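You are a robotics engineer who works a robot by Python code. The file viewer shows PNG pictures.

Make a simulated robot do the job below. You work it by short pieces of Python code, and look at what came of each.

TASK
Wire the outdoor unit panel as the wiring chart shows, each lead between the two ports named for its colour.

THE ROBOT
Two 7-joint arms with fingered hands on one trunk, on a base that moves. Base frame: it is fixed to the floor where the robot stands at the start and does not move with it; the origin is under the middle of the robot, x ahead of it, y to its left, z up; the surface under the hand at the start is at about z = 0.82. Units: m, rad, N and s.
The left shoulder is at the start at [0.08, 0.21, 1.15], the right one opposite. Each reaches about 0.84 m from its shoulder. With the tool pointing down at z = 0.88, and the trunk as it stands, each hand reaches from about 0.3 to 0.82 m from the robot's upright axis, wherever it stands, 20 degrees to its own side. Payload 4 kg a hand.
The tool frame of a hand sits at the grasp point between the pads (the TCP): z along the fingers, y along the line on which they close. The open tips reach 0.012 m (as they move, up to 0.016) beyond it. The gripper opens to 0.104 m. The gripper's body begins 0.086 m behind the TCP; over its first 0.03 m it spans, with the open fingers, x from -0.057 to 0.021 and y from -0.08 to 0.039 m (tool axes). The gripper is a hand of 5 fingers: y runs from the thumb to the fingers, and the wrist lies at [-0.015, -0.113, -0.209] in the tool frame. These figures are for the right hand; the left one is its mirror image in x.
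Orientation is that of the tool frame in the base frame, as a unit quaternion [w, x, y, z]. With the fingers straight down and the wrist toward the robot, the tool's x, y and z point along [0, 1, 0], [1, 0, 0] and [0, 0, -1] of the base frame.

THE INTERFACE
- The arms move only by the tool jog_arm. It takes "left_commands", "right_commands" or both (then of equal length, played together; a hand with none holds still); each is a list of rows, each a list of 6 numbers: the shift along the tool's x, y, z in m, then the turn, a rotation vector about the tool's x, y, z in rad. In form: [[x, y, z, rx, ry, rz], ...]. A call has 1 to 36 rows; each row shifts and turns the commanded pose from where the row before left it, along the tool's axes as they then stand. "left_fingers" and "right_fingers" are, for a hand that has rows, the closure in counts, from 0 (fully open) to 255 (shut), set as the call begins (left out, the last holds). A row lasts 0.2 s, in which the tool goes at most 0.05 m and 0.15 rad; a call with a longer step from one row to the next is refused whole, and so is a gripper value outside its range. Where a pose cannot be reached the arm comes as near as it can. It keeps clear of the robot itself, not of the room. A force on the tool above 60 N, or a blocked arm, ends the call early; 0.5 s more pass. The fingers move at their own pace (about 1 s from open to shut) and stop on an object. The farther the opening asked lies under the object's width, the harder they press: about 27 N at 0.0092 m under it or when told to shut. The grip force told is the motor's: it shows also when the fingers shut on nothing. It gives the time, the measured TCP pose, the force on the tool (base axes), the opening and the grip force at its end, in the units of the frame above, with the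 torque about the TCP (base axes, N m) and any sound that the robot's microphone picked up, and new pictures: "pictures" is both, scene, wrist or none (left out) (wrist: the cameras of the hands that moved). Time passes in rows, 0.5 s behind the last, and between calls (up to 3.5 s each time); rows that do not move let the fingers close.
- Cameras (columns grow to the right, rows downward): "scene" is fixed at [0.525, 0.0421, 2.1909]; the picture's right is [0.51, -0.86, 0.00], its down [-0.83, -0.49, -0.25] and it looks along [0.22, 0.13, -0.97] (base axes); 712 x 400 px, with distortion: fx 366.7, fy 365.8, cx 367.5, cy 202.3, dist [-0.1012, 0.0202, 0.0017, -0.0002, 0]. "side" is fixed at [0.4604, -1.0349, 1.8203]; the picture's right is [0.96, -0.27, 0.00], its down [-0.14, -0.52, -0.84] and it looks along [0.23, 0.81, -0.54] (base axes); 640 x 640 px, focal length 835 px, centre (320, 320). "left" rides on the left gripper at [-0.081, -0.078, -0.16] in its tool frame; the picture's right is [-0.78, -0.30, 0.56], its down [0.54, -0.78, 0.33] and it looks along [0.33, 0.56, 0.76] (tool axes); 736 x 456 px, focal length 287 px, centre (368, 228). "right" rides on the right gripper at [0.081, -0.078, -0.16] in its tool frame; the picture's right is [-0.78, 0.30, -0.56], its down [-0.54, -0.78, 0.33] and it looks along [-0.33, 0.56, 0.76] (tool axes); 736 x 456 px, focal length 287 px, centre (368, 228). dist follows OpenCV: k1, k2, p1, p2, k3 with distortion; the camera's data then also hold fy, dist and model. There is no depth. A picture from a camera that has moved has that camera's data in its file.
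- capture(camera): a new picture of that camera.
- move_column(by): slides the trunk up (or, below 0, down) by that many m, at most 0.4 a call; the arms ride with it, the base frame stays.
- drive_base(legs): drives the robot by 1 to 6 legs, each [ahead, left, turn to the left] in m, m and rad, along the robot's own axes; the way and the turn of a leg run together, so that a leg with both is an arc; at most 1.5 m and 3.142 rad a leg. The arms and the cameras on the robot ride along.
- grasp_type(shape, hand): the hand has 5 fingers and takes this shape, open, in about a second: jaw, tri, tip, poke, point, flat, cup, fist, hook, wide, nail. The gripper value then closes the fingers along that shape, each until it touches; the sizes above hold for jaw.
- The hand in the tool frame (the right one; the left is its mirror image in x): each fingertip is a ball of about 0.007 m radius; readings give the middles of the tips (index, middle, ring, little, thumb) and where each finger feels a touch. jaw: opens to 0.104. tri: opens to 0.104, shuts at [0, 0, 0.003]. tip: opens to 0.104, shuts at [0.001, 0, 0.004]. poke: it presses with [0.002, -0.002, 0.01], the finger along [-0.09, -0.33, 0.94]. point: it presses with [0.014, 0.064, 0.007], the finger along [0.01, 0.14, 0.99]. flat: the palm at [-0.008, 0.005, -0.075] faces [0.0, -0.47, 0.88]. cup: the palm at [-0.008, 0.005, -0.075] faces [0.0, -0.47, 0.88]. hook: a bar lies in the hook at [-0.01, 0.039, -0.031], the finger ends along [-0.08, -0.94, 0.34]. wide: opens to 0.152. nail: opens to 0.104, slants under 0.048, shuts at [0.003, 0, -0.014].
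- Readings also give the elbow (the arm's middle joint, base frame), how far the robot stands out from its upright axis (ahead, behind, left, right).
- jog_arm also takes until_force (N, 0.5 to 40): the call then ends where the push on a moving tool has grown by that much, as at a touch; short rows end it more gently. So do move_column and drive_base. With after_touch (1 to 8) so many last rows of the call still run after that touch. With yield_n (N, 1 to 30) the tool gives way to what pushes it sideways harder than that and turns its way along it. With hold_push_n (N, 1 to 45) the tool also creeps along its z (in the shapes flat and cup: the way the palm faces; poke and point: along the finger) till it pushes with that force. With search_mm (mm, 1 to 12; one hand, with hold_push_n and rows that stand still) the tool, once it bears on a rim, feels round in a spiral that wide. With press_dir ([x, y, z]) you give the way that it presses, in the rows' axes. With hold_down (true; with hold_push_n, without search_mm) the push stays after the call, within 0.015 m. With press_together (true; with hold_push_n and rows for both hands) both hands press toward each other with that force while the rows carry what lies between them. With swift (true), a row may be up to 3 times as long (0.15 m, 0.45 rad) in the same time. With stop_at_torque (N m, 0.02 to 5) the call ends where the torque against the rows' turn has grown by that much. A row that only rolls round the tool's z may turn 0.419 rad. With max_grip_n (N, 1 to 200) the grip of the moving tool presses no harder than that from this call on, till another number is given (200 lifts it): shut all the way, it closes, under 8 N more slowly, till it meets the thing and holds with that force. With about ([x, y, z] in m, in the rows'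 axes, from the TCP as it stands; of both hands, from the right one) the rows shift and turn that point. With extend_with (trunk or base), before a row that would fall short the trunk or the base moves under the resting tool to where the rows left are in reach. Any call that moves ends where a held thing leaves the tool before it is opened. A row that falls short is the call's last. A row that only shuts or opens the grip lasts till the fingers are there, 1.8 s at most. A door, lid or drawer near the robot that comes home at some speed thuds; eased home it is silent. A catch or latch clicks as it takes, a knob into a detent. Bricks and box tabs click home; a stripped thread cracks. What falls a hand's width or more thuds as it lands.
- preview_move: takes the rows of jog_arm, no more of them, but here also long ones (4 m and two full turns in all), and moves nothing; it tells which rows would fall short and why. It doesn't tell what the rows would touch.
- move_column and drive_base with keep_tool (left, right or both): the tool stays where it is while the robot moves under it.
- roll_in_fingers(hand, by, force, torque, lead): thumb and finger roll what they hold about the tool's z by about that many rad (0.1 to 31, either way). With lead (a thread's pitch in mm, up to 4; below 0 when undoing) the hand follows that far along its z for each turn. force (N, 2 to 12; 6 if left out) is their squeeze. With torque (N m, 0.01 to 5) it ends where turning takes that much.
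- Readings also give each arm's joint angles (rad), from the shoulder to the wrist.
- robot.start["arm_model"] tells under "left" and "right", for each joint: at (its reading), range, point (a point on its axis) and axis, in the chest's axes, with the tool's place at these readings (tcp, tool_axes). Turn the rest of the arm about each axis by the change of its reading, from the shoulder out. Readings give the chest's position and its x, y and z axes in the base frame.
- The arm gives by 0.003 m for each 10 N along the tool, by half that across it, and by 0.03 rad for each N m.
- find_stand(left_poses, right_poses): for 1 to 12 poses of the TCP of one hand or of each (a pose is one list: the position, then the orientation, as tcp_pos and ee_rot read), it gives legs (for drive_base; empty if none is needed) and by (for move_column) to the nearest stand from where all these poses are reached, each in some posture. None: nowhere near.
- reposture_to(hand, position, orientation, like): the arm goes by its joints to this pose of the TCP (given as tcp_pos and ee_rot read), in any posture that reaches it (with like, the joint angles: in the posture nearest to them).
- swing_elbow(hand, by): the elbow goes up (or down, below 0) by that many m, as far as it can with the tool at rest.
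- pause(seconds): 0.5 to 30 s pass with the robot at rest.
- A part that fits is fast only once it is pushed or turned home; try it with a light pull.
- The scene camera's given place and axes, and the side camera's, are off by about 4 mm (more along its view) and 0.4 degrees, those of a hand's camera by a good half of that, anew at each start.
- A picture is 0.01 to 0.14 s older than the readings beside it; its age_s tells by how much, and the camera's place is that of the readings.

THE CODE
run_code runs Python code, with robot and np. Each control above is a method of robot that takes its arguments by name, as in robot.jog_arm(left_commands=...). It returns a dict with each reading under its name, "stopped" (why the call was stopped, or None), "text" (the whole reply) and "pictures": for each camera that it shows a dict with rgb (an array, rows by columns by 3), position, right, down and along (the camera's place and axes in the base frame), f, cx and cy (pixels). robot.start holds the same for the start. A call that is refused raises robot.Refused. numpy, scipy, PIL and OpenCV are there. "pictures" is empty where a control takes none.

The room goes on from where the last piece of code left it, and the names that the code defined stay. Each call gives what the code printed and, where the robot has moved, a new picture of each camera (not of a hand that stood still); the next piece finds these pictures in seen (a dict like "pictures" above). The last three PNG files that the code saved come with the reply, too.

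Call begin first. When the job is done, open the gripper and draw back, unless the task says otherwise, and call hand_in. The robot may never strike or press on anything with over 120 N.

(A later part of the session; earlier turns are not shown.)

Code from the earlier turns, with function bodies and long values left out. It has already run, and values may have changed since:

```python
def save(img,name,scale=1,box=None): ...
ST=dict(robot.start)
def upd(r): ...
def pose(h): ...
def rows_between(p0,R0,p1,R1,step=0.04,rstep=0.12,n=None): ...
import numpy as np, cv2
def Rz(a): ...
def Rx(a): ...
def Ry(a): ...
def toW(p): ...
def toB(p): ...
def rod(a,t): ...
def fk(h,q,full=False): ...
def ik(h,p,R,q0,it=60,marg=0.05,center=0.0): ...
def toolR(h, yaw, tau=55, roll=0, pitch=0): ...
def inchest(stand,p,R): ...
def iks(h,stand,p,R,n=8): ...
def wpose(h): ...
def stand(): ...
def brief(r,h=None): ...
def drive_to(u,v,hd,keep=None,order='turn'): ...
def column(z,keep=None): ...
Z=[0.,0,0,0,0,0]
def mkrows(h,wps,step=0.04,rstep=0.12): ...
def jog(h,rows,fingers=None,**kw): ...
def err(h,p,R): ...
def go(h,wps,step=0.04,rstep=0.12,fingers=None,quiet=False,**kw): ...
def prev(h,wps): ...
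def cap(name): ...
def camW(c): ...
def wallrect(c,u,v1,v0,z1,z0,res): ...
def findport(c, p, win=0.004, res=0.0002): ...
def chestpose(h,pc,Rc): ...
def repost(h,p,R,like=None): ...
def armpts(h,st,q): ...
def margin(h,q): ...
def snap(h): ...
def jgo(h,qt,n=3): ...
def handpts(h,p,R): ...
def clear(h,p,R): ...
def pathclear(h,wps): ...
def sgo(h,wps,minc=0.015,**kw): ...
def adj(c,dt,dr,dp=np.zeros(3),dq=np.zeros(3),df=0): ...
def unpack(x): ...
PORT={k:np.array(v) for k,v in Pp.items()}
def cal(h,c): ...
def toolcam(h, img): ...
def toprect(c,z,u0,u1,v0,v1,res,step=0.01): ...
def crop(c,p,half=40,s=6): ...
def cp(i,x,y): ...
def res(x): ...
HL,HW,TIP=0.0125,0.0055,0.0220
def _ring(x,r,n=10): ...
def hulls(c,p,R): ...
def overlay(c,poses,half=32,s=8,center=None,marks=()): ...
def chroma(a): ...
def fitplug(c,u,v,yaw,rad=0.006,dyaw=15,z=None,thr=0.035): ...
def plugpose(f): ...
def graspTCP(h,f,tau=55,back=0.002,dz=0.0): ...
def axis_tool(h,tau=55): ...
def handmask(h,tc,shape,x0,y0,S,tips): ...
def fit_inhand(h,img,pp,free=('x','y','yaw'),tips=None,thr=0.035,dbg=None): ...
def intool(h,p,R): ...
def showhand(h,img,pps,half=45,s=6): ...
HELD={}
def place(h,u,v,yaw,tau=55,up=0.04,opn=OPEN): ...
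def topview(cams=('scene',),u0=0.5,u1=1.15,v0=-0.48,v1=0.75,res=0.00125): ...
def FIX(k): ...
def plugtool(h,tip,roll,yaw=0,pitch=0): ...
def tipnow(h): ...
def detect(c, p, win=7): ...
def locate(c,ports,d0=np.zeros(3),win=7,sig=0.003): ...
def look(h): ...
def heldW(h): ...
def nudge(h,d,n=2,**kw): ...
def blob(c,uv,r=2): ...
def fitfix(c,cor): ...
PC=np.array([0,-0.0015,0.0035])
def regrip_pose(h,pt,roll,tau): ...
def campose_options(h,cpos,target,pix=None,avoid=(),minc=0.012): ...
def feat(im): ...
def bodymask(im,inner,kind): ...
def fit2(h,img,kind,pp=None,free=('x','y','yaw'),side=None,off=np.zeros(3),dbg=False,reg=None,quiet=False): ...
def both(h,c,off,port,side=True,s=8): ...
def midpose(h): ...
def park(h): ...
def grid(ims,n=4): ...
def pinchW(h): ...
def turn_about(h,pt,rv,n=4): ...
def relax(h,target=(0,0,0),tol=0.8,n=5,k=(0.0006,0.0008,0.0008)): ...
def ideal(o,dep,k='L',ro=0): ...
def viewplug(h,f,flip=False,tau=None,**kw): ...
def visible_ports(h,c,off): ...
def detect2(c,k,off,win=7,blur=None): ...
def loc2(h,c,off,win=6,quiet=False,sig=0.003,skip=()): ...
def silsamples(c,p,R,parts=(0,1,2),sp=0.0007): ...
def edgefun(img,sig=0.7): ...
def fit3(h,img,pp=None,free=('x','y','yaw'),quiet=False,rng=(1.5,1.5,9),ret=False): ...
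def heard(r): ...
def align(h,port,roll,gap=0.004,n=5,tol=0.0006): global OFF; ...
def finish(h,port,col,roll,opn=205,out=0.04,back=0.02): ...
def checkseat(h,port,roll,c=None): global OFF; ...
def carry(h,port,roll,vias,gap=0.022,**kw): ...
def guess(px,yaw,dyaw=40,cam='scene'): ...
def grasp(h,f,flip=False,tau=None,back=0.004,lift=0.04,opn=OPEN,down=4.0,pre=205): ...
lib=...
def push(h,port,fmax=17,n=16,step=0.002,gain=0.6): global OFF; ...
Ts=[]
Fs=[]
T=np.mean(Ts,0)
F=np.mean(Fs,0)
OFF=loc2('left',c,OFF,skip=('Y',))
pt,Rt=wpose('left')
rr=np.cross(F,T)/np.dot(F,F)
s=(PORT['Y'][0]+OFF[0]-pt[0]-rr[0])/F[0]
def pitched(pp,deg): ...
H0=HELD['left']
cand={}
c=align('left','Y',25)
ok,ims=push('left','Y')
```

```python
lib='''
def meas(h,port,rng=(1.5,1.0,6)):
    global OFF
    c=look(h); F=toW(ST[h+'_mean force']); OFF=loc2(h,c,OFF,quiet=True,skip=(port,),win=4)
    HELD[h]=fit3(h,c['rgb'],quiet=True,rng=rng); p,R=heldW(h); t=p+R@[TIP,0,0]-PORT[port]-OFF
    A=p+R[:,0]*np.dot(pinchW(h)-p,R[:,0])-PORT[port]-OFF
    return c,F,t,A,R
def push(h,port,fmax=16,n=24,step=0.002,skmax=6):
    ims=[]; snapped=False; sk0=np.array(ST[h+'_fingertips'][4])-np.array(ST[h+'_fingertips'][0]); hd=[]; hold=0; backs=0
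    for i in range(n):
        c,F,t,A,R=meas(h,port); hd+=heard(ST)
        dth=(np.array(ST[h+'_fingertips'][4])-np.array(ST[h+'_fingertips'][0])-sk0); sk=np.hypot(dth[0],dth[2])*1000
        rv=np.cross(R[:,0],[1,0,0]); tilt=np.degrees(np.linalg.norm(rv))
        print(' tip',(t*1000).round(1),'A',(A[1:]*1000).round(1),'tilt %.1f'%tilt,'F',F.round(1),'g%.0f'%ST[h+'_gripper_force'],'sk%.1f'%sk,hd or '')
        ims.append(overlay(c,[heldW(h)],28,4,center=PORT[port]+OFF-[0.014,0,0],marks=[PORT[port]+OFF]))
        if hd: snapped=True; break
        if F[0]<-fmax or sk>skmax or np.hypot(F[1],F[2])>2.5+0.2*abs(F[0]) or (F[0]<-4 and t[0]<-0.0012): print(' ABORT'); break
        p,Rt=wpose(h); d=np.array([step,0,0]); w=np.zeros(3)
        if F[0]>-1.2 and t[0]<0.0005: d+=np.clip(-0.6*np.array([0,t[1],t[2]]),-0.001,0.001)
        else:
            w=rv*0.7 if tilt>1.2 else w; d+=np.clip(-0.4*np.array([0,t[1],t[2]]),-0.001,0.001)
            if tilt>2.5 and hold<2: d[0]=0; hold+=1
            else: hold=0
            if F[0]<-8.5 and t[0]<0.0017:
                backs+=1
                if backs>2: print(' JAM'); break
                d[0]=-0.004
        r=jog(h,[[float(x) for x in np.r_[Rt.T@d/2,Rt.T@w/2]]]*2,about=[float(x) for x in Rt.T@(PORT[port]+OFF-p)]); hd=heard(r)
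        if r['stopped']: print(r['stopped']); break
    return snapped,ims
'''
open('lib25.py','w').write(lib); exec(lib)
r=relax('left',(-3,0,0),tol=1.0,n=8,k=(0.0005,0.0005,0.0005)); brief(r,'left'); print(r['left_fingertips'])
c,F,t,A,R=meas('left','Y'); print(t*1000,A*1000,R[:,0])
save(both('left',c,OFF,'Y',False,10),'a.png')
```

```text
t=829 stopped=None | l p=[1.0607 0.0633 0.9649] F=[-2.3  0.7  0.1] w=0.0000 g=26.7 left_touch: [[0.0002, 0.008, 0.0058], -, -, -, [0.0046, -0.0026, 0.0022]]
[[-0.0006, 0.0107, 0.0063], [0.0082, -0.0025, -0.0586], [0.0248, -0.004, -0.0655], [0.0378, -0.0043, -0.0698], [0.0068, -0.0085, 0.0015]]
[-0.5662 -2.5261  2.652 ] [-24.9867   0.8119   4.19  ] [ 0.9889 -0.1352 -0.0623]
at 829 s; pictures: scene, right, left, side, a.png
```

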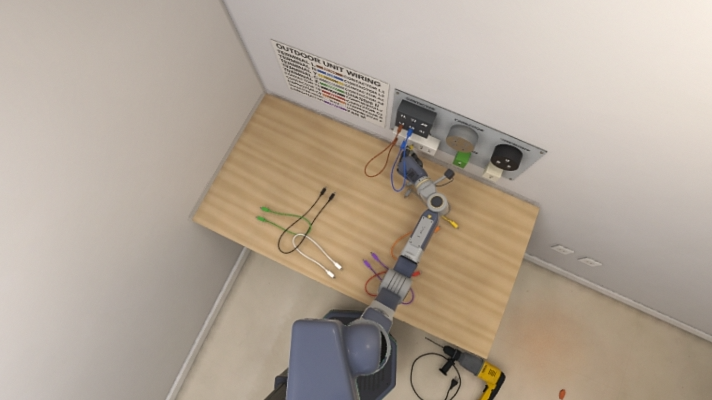

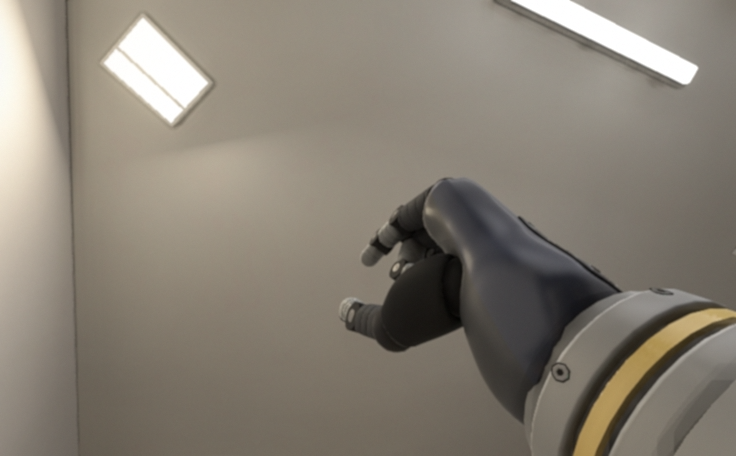

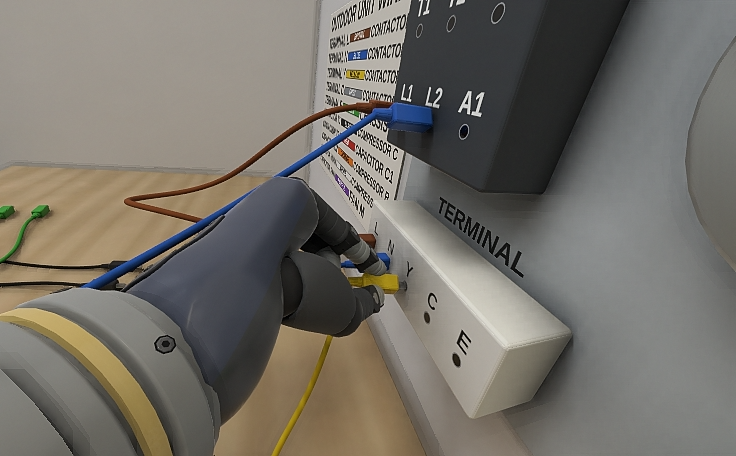

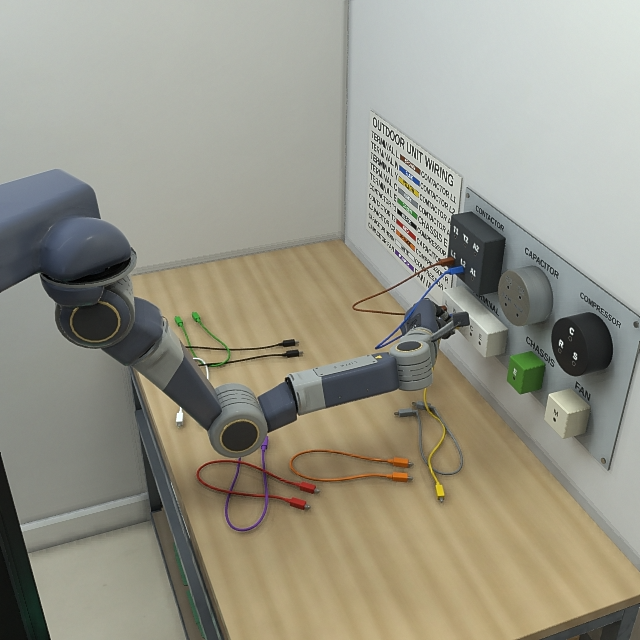

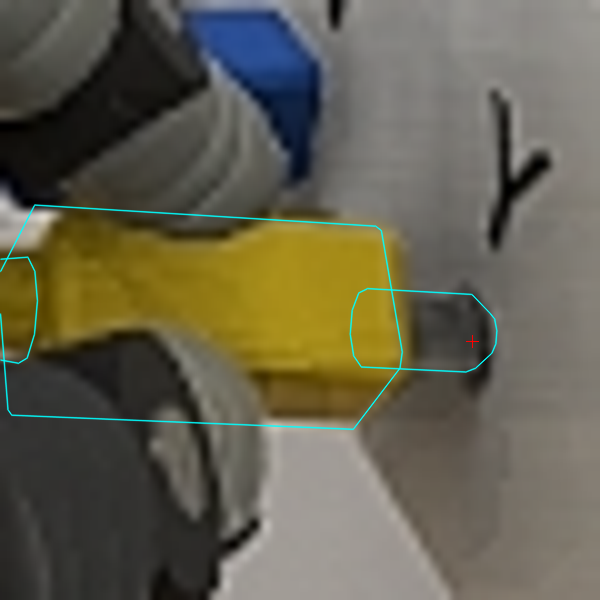

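```python
r=jog('left',[Z]*5,fingers=255,max_grip_n=6); brief(r,'left'); print(r['left_fingertips'])
c=look('left'); a=crop(c,PORT['Y']+OFF-[0.016,0,0],32,8)[0]
r=jog('left',[Z]*5,fingers=255,max_grip_n=3); brief(r,'left'); print(r['left_fingertips'])
c=look('left'); b=crop(c,PORT['Y']+OFF-[0.016,0,0],32,8)[0]
save(np.hstack([a,b]),'a.png')
```

```text
t=831 stopped=None | l p=[1.059  0.0641 0.9652] F=[-3.6  0.9  0.8] w=0.0000 g=6.4 left_touch: [[-0.001, 0.0041, 0.0058], -, -, -, [0.0038, -0.0069, 0.0028]]
[[-0.003, 0.0084, 0.0051], [0.0084, -0.0021, -0.0598], [0.0248, -0.004, -0.0655], [0.0378, -0.0043, -0.0698], [0.0049, -0.0116, 0.0026]]
t=833 stopped=None | l p=[1.0594 0.0636 0.9651] F=[-4.3  0.7  0.5] w=0.0000 g=2.7 left_touch: [[0.0, 0.0032, 0.0063], -, -, -, [0.0039, -0.008, 0.0032]]
[[-0.0009, 0.0081, 0.0051], [0.0084, -0.0031, -0.0537], [0.0252, -0.0051, -0.0622], [0.0373, -0.008, -0.0671], [0.0042, -0.0141, 0.0038]]
at 833 s; pictures: scene, side, a.png
```

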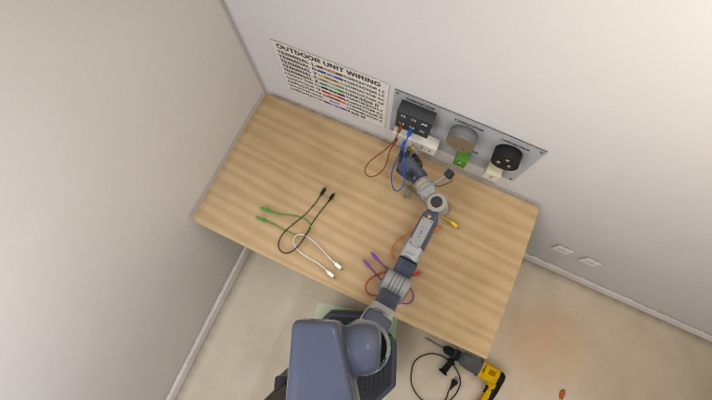

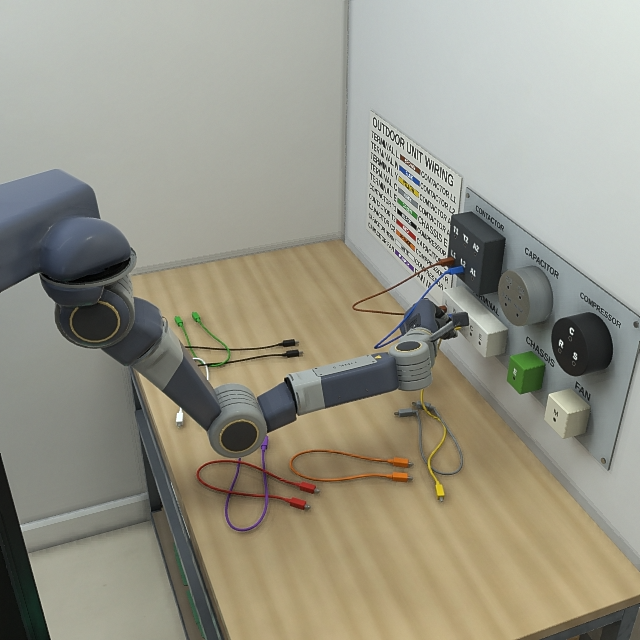

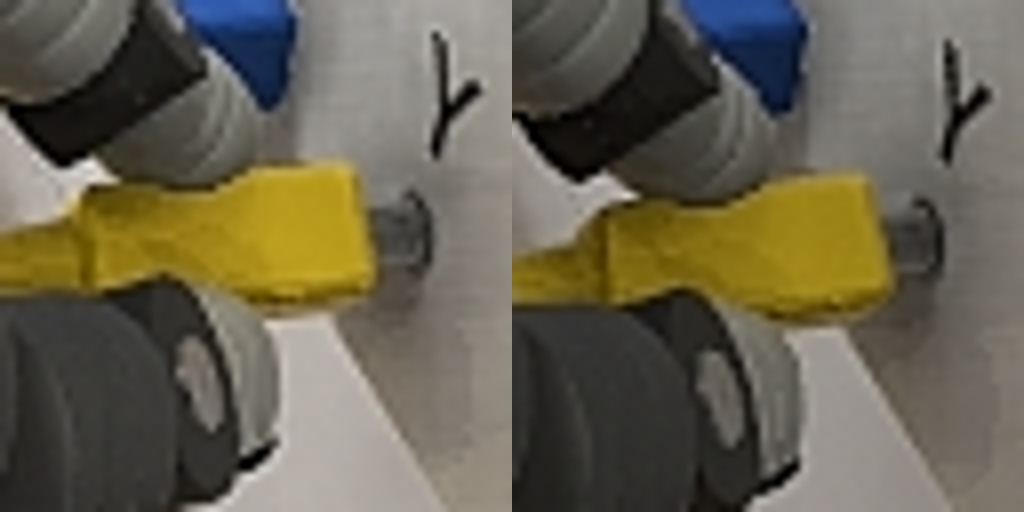

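```python
lib='''
def pitched(pp,deg):
    piv=np.array([0,0,0.003]); Rp=rod(pp[1][:,1],np.radians(deg)); return piv+Rp@(pp[0]-piv),Rp@pp[1]
def anchor(h,port,c,free=('x','y','yaw'),n=3,g=1.0):
    # the pin is in the hole: pitch the model until its tip lies on the port's axis
    for it in range(n):
        p,R=heldW(h); t=p+R@[TIP,0,0]-PORT[port]-OFF; e=np.dot([0,t[1],t[2]],R[:,2])
        if abs(e)<0.0003: break
        HELD[h]=fit3(h,c['rgb'],pitched(HELD[h],g*np.degrees(e/0.026)),free=free,quiet=True,rng=(1.5,1.0,6))
def meas(h,port,rng=(1.5,1.0,6),anch=True):
    global OFF
    c=look(h); F=toW(ST[h+'_mean force']); OFF=loc2(h,c,OFF,quiet=True,skip=(port,),win=4)
    HELD[h]=fit3(h,c['rgb'],quiet=True,rng=rng); p,R=heldW(h); t=p+R@[TIP,0,0]-PORT[port]-OFF
    if anch and F[0]<-1.8 and t[0]>0.0003: anchor(h,port,c,n=1,g=0.6); p,R=heldW(h); t=p+R@[TIP,0,0]-PORT[port]-OFF
    A=p+R[:,0]*np.dot(pinchW(h)-p,R[:,0])-PORT[port]-OFF
    return c,F,t,A,R
'''
open('lib26.py','w').write(lib); exec(lib)
r=jog('left',[Z]*5,fingers=255,max_grip_n=8); brief(r,'left')
c=look('left'); OFF=loc2('left',c,OFF,skip=('Y',))
pt,Rt=wpose('left'); Rw=Rx(np.radians(15)); HELD['left']=intool('left',PORT['Y']+OFF+[0.002-TIP,0,0],Rw)
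print('pinch in ideal plug frame',Rw.T@(pinchW('left')-heldW('left')[0])*1000)
HELD['left']=fit3('left',c['rgb'],free=('x','y','yaw','roll','pitch'),rng=(2.25,2,9))
anchor('left','Y',c,free=('x','y','yaw','roll'))
p,R=heldW('left'); print((p+R@[TIP,0,0]-PORT['Y']-OFF)*1000,R,R.T@(pinchW('left')-p)*1000)
save(both('left',c,OFF,'Y',False,10),'a.png')
```

```text
t=834 stopped=None | l p=[1.0591 0.0653 0.965 ] F=[-4.6  0.7  0.4] w=0.0000 g=7.4 left_touch: [[-0.0024, 0.0033, 0.0047], -, -, -, [0.0028, -0.0088, 0.0027]]
off [-0.9 -1.7 -0.6] rot [ 0.02  0.02 -0.04] A1:0.96/0.0 C:0.93/0.1 E:0.97/0.0 T1:0.96/0.0
pinch in ideal plug frame [-3.5427  0.4717  4.1741]
fit3 {'x': 0.7, 'y': 0.2, 'yaw': 0.7, 'roll': 5.9, 'pitch': 2.3} score 0.98 n=56
[1.9423 0.1632 0.14  ] [[ 0.9996  0.0262 -0.0087]
 [-0.0249  0.7161 -0.6976]
 [-0.0121  0.6975  0.7164]] [-3.5042  1.5669  3.647 ]
at 835 s; pictures: scene, side, a.png
```

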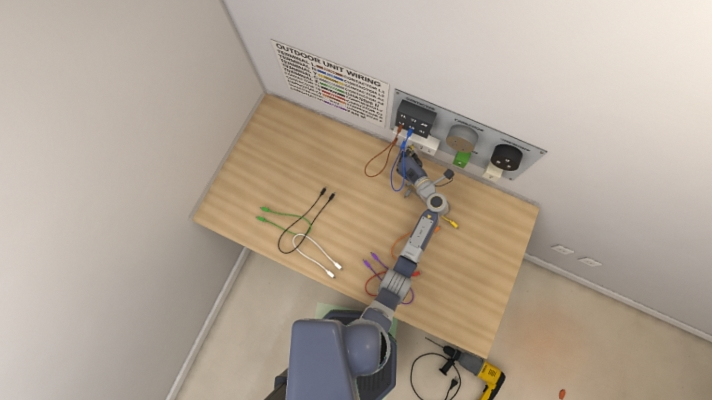

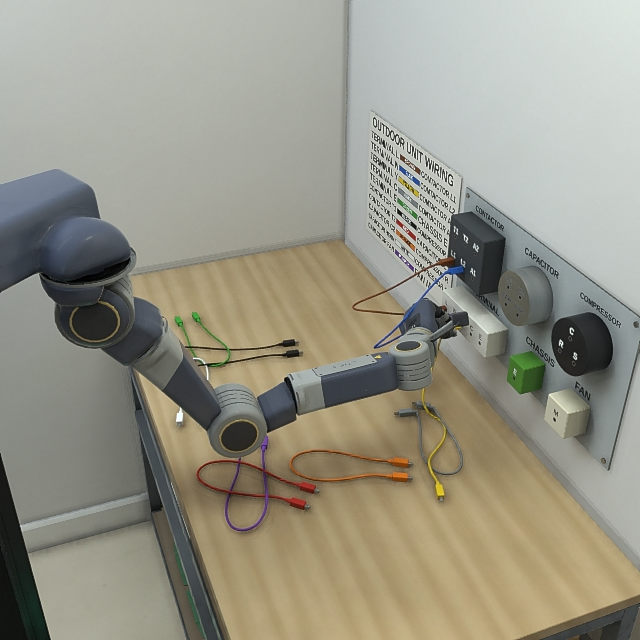

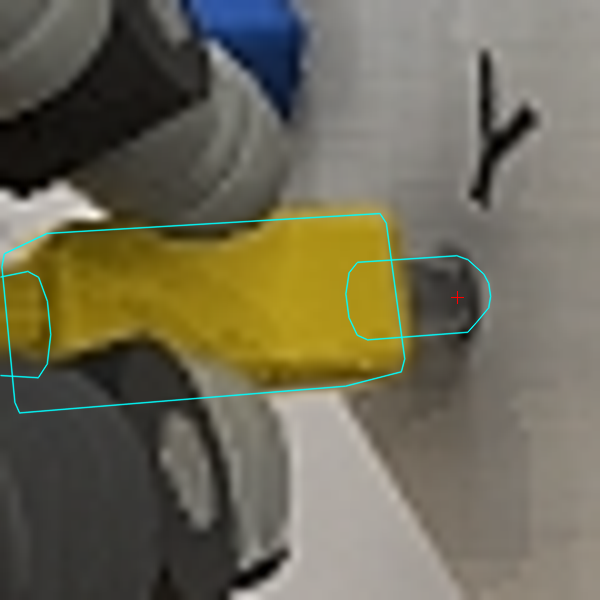

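```python
r=jog('left',[Z]*3,fingers=255,max_grip_n=12)
ok,ims=push('left','Y',fmax=15.5,skmax=4); print(ok)
if ok: ims.append(cv2.resize(finish('left','Y','yellow',25,opn=213),(224,224)))
save(grid(ims[-6:],6),'a.png')
```

```text
tip [ 0.8 -1.4  1.6] A [-0.8  1.6] tilt 1.4 F [-1.   1.2  2.8] g12 sk0.9 
 ABORT
False
at 836 s; pictures: scene, side, a.png
```

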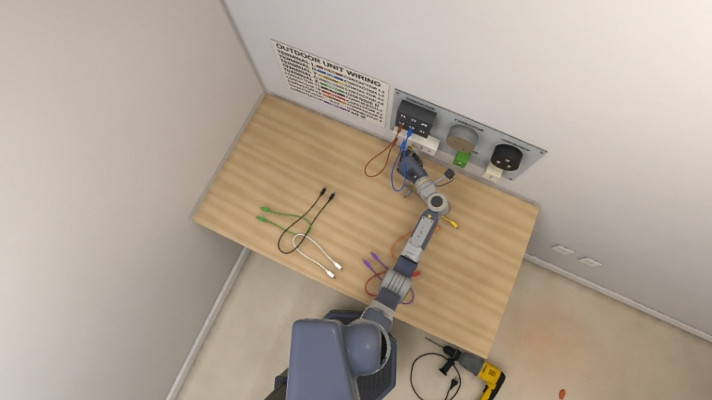

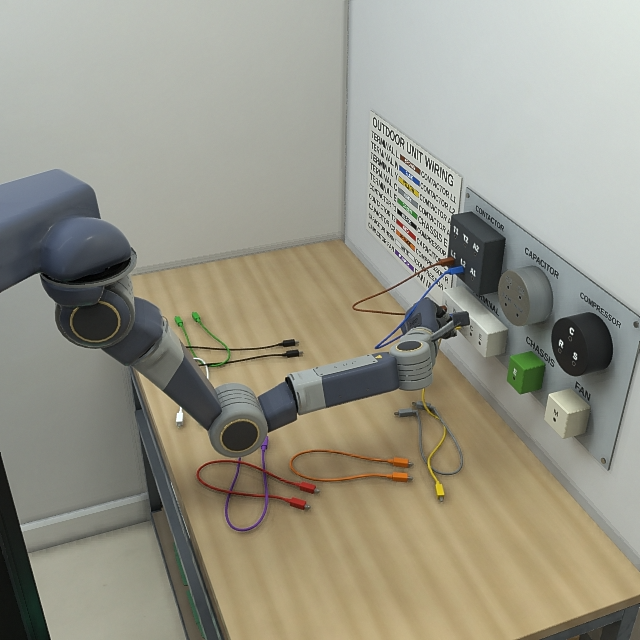

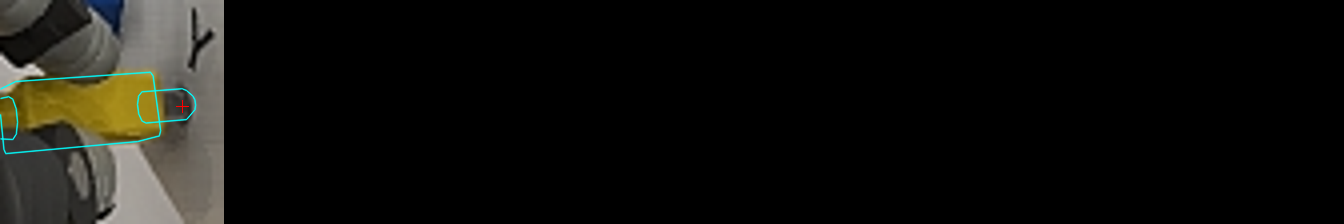

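```python
r=jog('left',[Z]*4,fingers=255,max_grip_n=6); brief(r,'left')
ok,ims=push('left','Y',fmax=8,skmax=4,n=8,step=0.0015); print(ok); brief(ST,'left'); print(ST['left_fingertips'])
save(grid(ims[-6:],6),'a.png')
```

```text
t=837 stopped=None | l p=[1.0607 0.0639 0.9653] F=[-1.4  0.7  1.6] w=0.0000 g=5.7 left_touch: [[-0.0009, 0.0027, 0.0062], -, -, -, [0.0033, -0.0091, 0.0043]]
 tip [ 1.5 -0.2  0.3] A [0.1 0.8] tilt 1.4 F [-2.3  0.2  0.6] g5 sk0.6 
 tip [ 1.7 -0.1  0.2] A [-0.   0.3] tilt 0.4 F [-4.6  0.   1.2] g6 sk1.0 
 tip [1.8 0.  0.4] A [-0.3  0.2] tilt 1.0 F [-6.2  0.8  1.4] g6 sk1.0 
 tip [ 1.7 -0.3  0.2] A [0.1 0.7] tilt 1.6 F [-8.6  0.5  2. ] g6 sk1.0 
 ABORT
False
t=841 stopped=None | l p=[1.0613 0.0648 0.9666] F=[-8.6  0.5  2. ] w=0.0000 g=6.1 left_touch: [[-0.0024, 0.0012, 0.0047], -, -, -, [0.0048, -0.009, 0.0031]]
[[-0.0029, 0.0059, 0.0047], [0.0076, -0.0018, -0.0584], [0.0256, -0.0039, -0.0653], [0.036, -0.0062, -0.0711], [0.0062, -0.0145, 0.0039]]
at 841 s; pictures: scene, side, a.png
```

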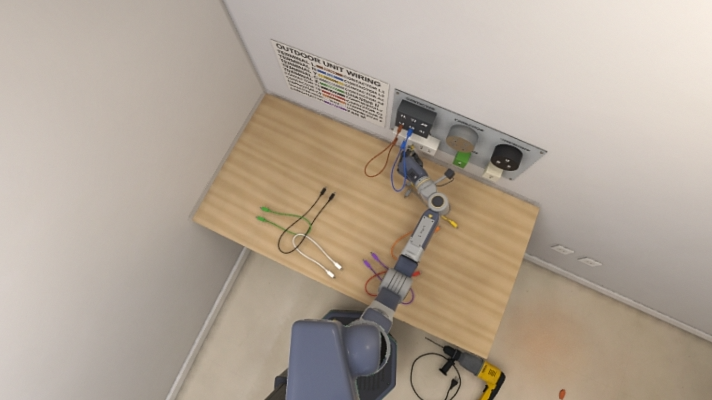

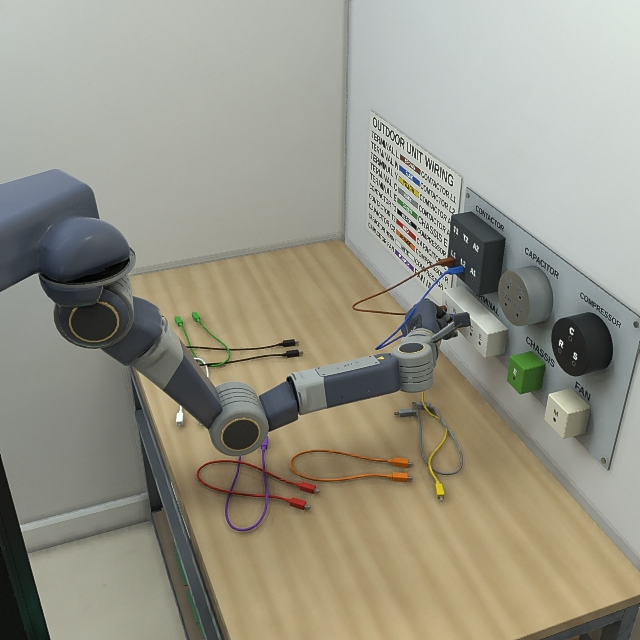

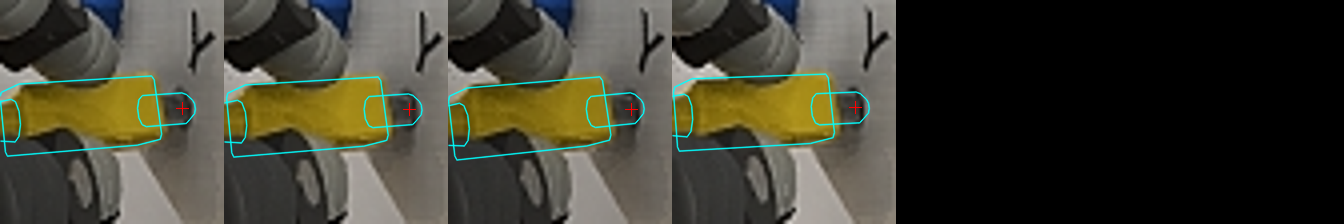

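```python
r=relax('left',(-2.0,0,0),tol=0.8,n=6,k=(0.0005,0.0004,0.0004)); brief(r,'left')
r=jog('left',[Z]*3,fingers=208); brief(r,'left')
c=look('left'); OFF=loc2('left',c,OFF,skip=('Y',))
save(np.hstack([crop(c,PORT['Y']+OFF-[0.016,0,0],32,9)[0],overlay(c,[ideal(OFF,0.0025,'Y',40)],32,9,center=PORT['Y']+OFF-[0.016,0,0])]),'a.png')
```

```text
t=845 stopped=None | l p=[1.061  0.0646 0.966 ] F=[-1.9 -0.5 -0.4] w=0.0000 g=2.8 left_touch: [[-0.0004, 0.0009, 0.0052], -, -, -, [0.0049, -0.0102, 0.0035]]
t=847 stopped=None | l p=[1.0615 0.0651 0.9663] F=[-0.6 -0.5 -0.3] w=0.0219 g=0.0 
off [-1.2 -1.5 -0.4] rot [0.01 0.02 0.  ] A1:0.96/0.0 C:0.92/0.1 E:0.97/0.0 T1:0.96/0.0
at 847 s; pictures: scene, left, side, a.png
```

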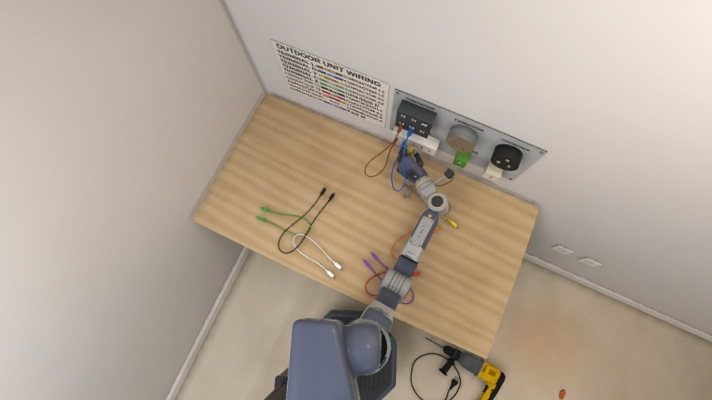

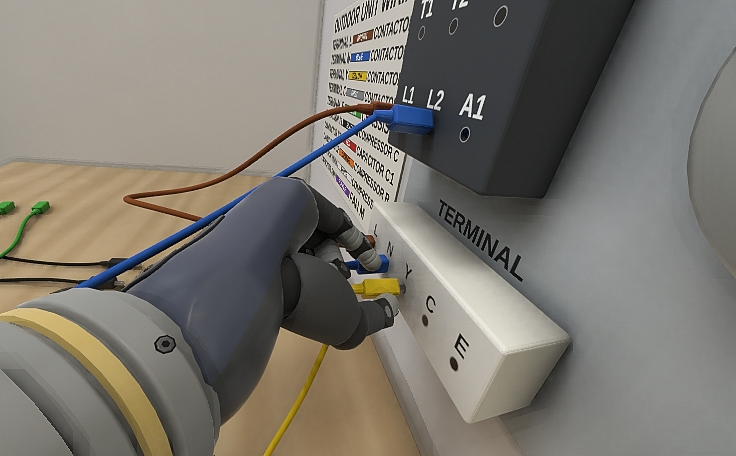

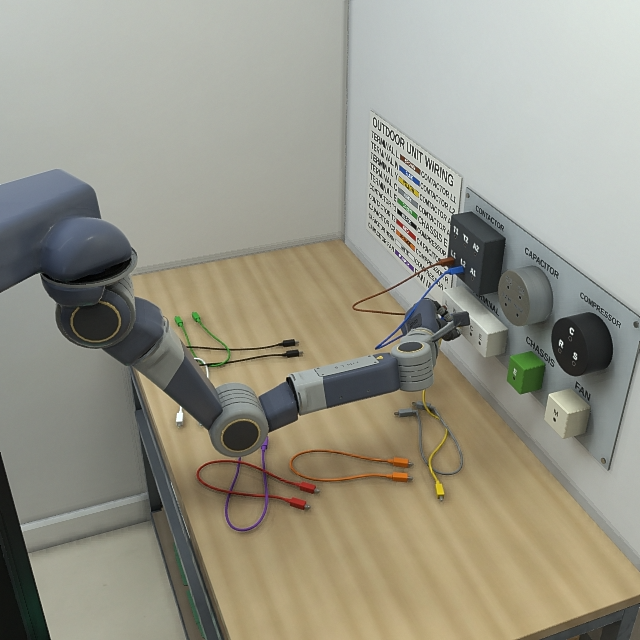

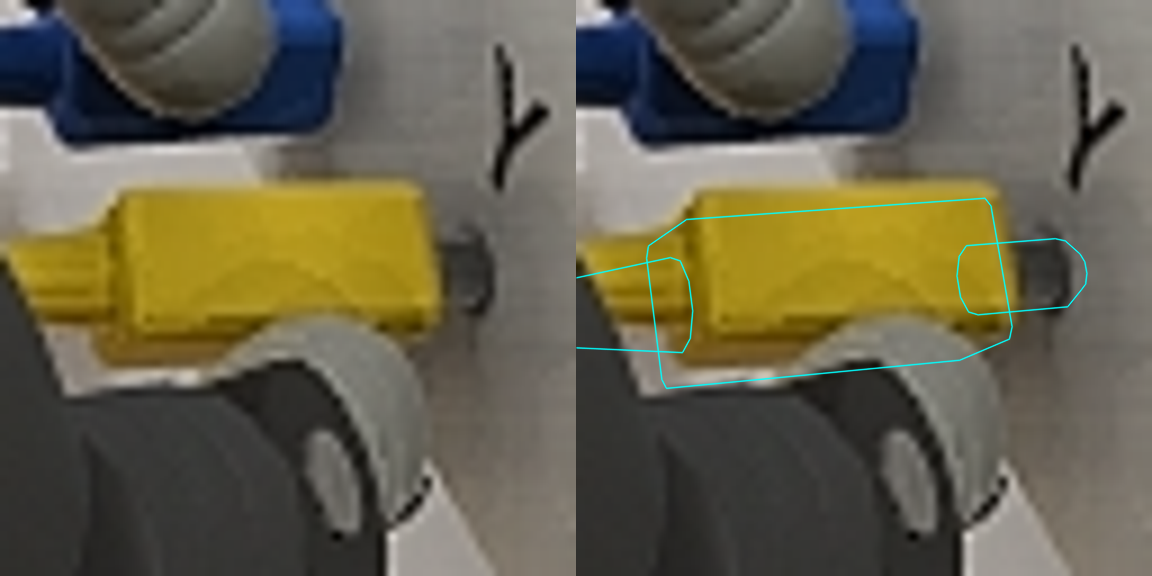

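```python
import os,glob,inspect
print(os.getcwd()); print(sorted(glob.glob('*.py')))
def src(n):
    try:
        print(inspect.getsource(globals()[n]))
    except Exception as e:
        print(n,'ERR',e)
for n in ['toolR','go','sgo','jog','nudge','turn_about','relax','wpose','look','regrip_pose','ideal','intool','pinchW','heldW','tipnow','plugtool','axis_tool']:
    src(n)
```

```text
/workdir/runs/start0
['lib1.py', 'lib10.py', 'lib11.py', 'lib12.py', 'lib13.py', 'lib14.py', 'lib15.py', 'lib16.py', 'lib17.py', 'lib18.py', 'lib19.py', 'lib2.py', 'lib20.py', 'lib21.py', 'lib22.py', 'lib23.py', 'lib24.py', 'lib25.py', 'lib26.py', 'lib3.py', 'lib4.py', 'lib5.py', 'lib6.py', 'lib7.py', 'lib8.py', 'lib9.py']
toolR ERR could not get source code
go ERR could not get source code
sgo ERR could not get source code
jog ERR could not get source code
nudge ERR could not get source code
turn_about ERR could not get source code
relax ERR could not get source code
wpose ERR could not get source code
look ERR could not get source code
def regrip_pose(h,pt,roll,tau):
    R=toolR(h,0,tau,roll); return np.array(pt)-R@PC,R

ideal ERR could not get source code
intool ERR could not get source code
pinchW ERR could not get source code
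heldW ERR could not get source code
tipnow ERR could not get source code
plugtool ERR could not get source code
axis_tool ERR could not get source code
at 847 s; pictures: none, as the robot has not moved
```

```python
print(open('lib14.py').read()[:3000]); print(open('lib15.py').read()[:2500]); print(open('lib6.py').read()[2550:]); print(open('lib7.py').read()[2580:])
h='left'
c=look(h); brief(ST,h)
OFF=loc2(h,c,OFF,skip=('Y',))
print('PC',PC,'pinch',(pinchW(h)-PORT['Y']-OFF)*1000, ST[h+'_fingertips'])
save(cv2.resize(c['rgb'],None,fx=1.6,fy=1.6,interpolation=cv2.INTER_CUBIC),'a.png')
s=FIX('side')
save(np.hstack([overlay(c,[ideal(OFF,0.003,'Y',40)],40,6,center=PORT['Y']+OFF-[0.014,0,0]),overlay(s,[ideal(np.zeros(3),0.003,'Y',40)],40,6,center=PORT['Y']-[0.014,0,0])]),'b.png')
save(np.hstack([s['rgb'],np.vstack([FIX('scene')['rgb'],np.zeros((240,712,3),np.uint8)])]),'c.png')
```

```text
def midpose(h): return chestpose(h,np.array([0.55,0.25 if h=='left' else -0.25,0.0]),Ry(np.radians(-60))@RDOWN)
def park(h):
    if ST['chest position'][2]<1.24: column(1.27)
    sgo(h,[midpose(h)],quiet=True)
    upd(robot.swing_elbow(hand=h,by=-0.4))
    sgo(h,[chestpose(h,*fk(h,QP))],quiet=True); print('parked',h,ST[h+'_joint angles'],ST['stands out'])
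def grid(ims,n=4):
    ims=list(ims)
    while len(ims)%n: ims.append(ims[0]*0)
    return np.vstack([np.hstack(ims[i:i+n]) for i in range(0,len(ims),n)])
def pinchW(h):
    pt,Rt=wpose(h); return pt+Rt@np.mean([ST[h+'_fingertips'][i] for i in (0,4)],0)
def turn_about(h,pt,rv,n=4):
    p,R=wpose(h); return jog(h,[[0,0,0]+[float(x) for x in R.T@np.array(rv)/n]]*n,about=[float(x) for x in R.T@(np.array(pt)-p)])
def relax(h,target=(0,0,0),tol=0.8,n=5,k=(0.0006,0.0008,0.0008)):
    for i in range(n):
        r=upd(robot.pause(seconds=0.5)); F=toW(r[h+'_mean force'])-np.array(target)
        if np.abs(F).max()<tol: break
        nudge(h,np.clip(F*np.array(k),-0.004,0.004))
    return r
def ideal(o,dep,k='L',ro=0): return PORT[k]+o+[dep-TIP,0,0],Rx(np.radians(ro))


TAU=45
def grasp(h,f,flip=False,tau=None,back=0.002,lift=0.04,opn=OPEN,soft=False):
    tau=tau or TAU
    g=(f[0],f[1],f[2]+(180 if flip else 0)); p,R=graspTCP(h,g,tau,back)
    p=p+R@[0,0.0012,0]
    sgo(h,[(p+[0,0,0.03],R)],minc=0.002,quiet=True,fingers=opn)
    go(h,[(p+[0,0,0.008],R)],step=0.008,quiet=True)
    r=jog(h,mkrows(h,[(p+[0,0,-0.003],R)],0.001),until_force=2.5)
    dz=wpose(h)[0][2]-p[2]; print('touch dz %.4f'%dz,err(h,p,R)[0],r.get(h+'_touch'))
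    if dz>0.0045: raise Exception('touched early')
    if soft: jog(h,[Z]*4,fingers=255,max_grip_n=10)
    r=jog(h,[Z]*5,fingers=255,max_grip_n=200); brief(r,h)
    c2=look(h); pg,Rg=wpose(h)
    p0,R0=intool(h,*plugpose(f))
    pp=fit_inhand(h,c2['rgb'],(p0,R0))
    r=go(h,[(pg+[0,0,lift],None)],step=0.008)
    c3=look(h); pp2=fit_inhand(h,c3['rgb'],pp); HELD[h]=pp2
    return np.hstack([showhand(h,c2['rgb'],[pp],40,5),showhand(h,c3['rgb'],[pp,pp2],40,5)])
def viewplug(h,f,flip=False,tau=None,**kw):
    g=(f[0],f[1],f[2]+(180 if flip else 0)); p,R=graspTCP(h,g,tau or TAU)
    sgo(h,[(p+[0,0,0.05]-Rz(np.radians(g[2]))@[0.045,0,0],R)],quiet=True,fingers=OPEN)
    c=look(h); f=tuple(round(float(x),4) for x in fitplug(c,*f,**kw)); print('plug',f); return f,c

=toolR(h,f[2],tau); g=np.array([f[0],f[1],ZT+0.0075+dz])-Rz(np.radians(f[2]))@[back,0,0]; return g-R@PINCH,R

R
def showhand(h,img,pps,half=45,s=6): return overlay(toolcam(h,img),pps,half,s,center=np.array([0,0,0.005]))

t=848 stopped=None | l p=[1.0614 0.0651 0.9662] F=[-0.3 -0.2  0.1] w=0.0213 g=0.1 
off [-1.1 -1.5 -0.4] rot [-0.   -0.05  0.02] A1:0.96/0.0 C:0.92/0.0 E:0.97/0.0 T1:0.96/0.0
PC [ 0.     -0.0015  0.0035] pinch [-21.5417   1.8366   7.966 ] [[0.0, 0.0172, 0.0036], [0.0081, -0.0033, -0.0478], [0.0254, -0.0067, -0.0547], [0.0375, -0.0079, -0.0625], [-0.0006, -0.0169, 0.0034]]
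at 848 s; pictures: scene, side, a.png, b.png, c.png
```

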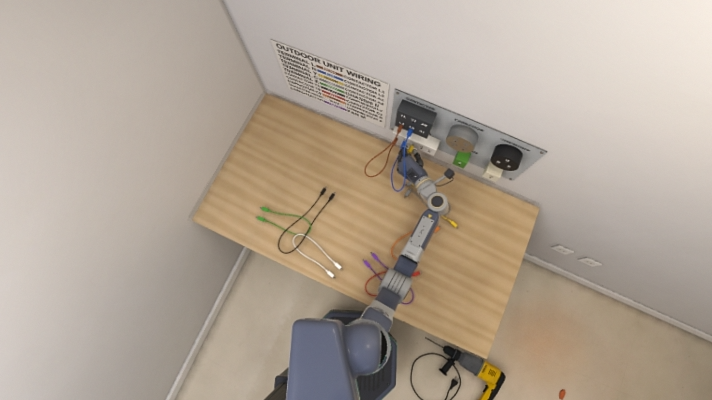

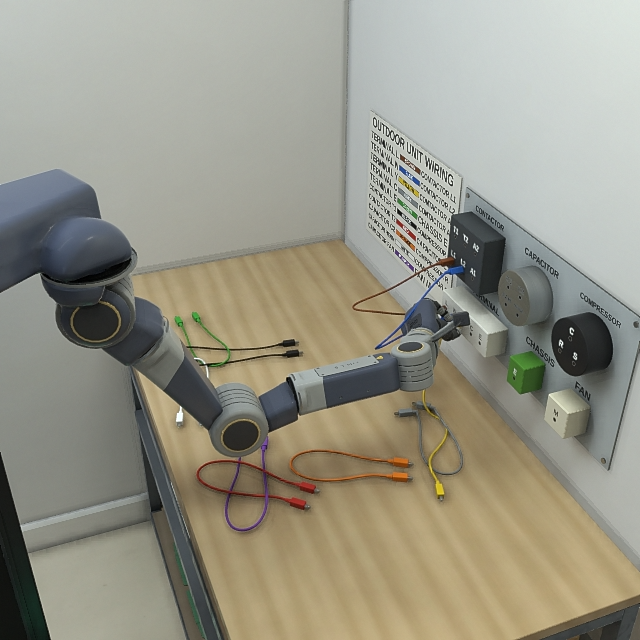

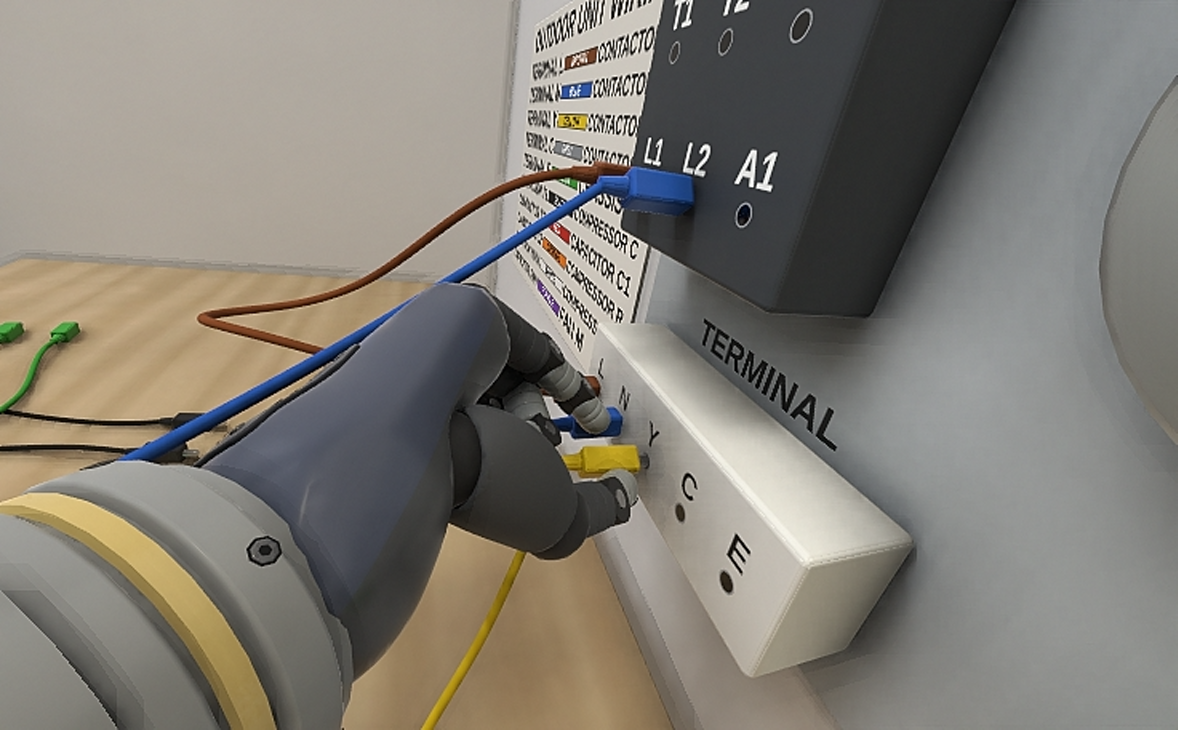

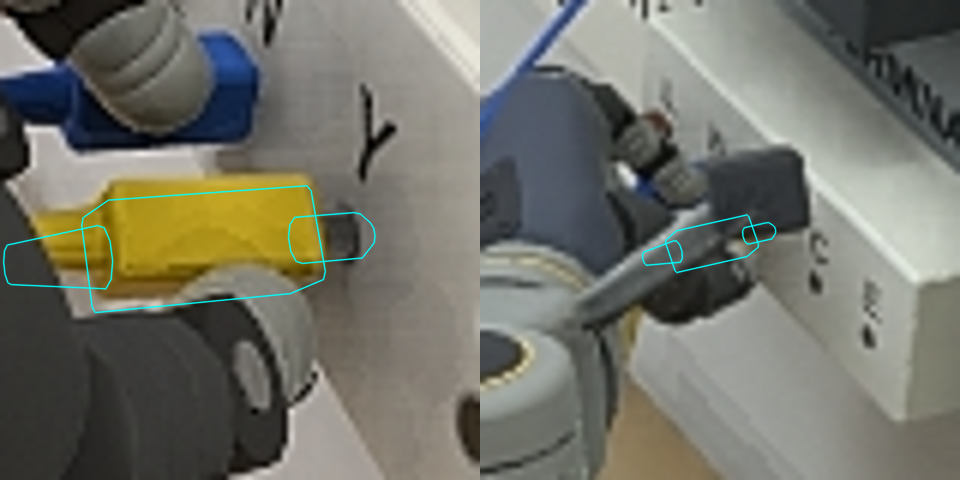

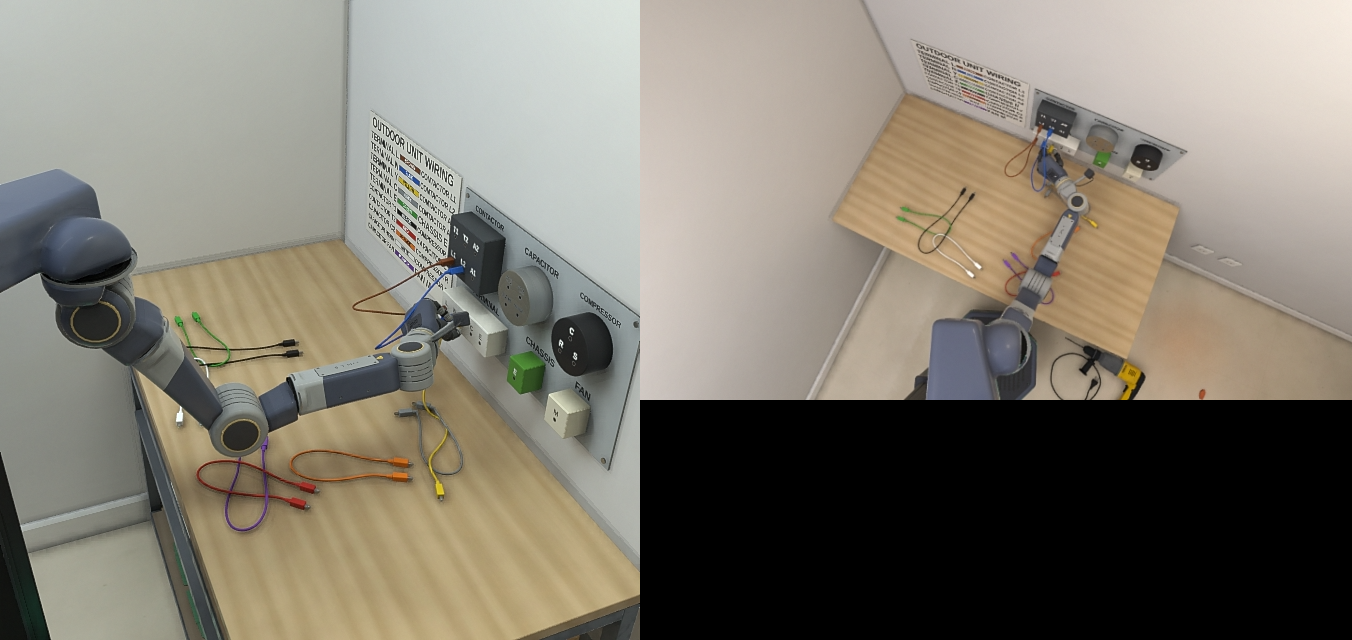

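```python
h='left'
pt=PORT['Y']+OFF+[0.004-TIP-0.004,0.0005,-0.0005]
p,R=regrip_pose(h,pt,35,38)
print(clear(h,p,R),err(h,p,R),prev(h,[(p,R),(p+[0.02,0,0],R)])['text'][:200])
r=go(h,[(p,R)],step=0.002,rstep=0.03,until_force=3)
c=look(h); OFF=loc2(h,c,OFF,skip=('Y',))
print('pinch',((pinchW(h)-PORT['Y']-OFF)*1000).round(1), ST[h+'_joint angles'],toW(ST[h+'_elbow']))
s=FIX('side')
save(np.hstack([overlay(c,[ideal(OFF,0.004,'Y',40)],40,7,center=PORT['Y']+OFF-[0.014,0,0]),overlay(s,[ideal(np.zeros(3),0.004,'Y',40)],40,7,center=PORT['Y']-[0.014,0,0])]),'b.png')
```

```text
{'table': 0.107, 'wall': 0.02, 'side': 0.63} (array([-0.0003, -0.0002, -0.0074]), array([11.1709,  2.5317, -3.3409])) every row is in reach
left fingertips at the last pose, as now bent (base frame): [[1.071, 0.187, 0.966], [1.029, 0.152, 0.976], [1.013, 0.152, 0.966], [1.0, 0.153, 0.961], [1.073, 0.159, 0.947]]
t=849 stopped=None | l p=[1.0596 0.0653 0.959 ] F=[ 0.1 -0.4 -0.3] w=0.0213 g=0.1 
off [-2.5 -0.4 -0.1] rot [-0.02  0.   -0.01] A1:0.96/0.0 C:0.94/0.1 E:0.97/0.1 T1:0.96/0.0
pinch [-22.1   1.1   0.3] [1.089, 0.661, -0.002, 0.901, -1.51, -0.984, 2.25] [ 0.5861 -0.0622  0.9726]
at 850 s; pictures: scene, left, side, b.png
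```

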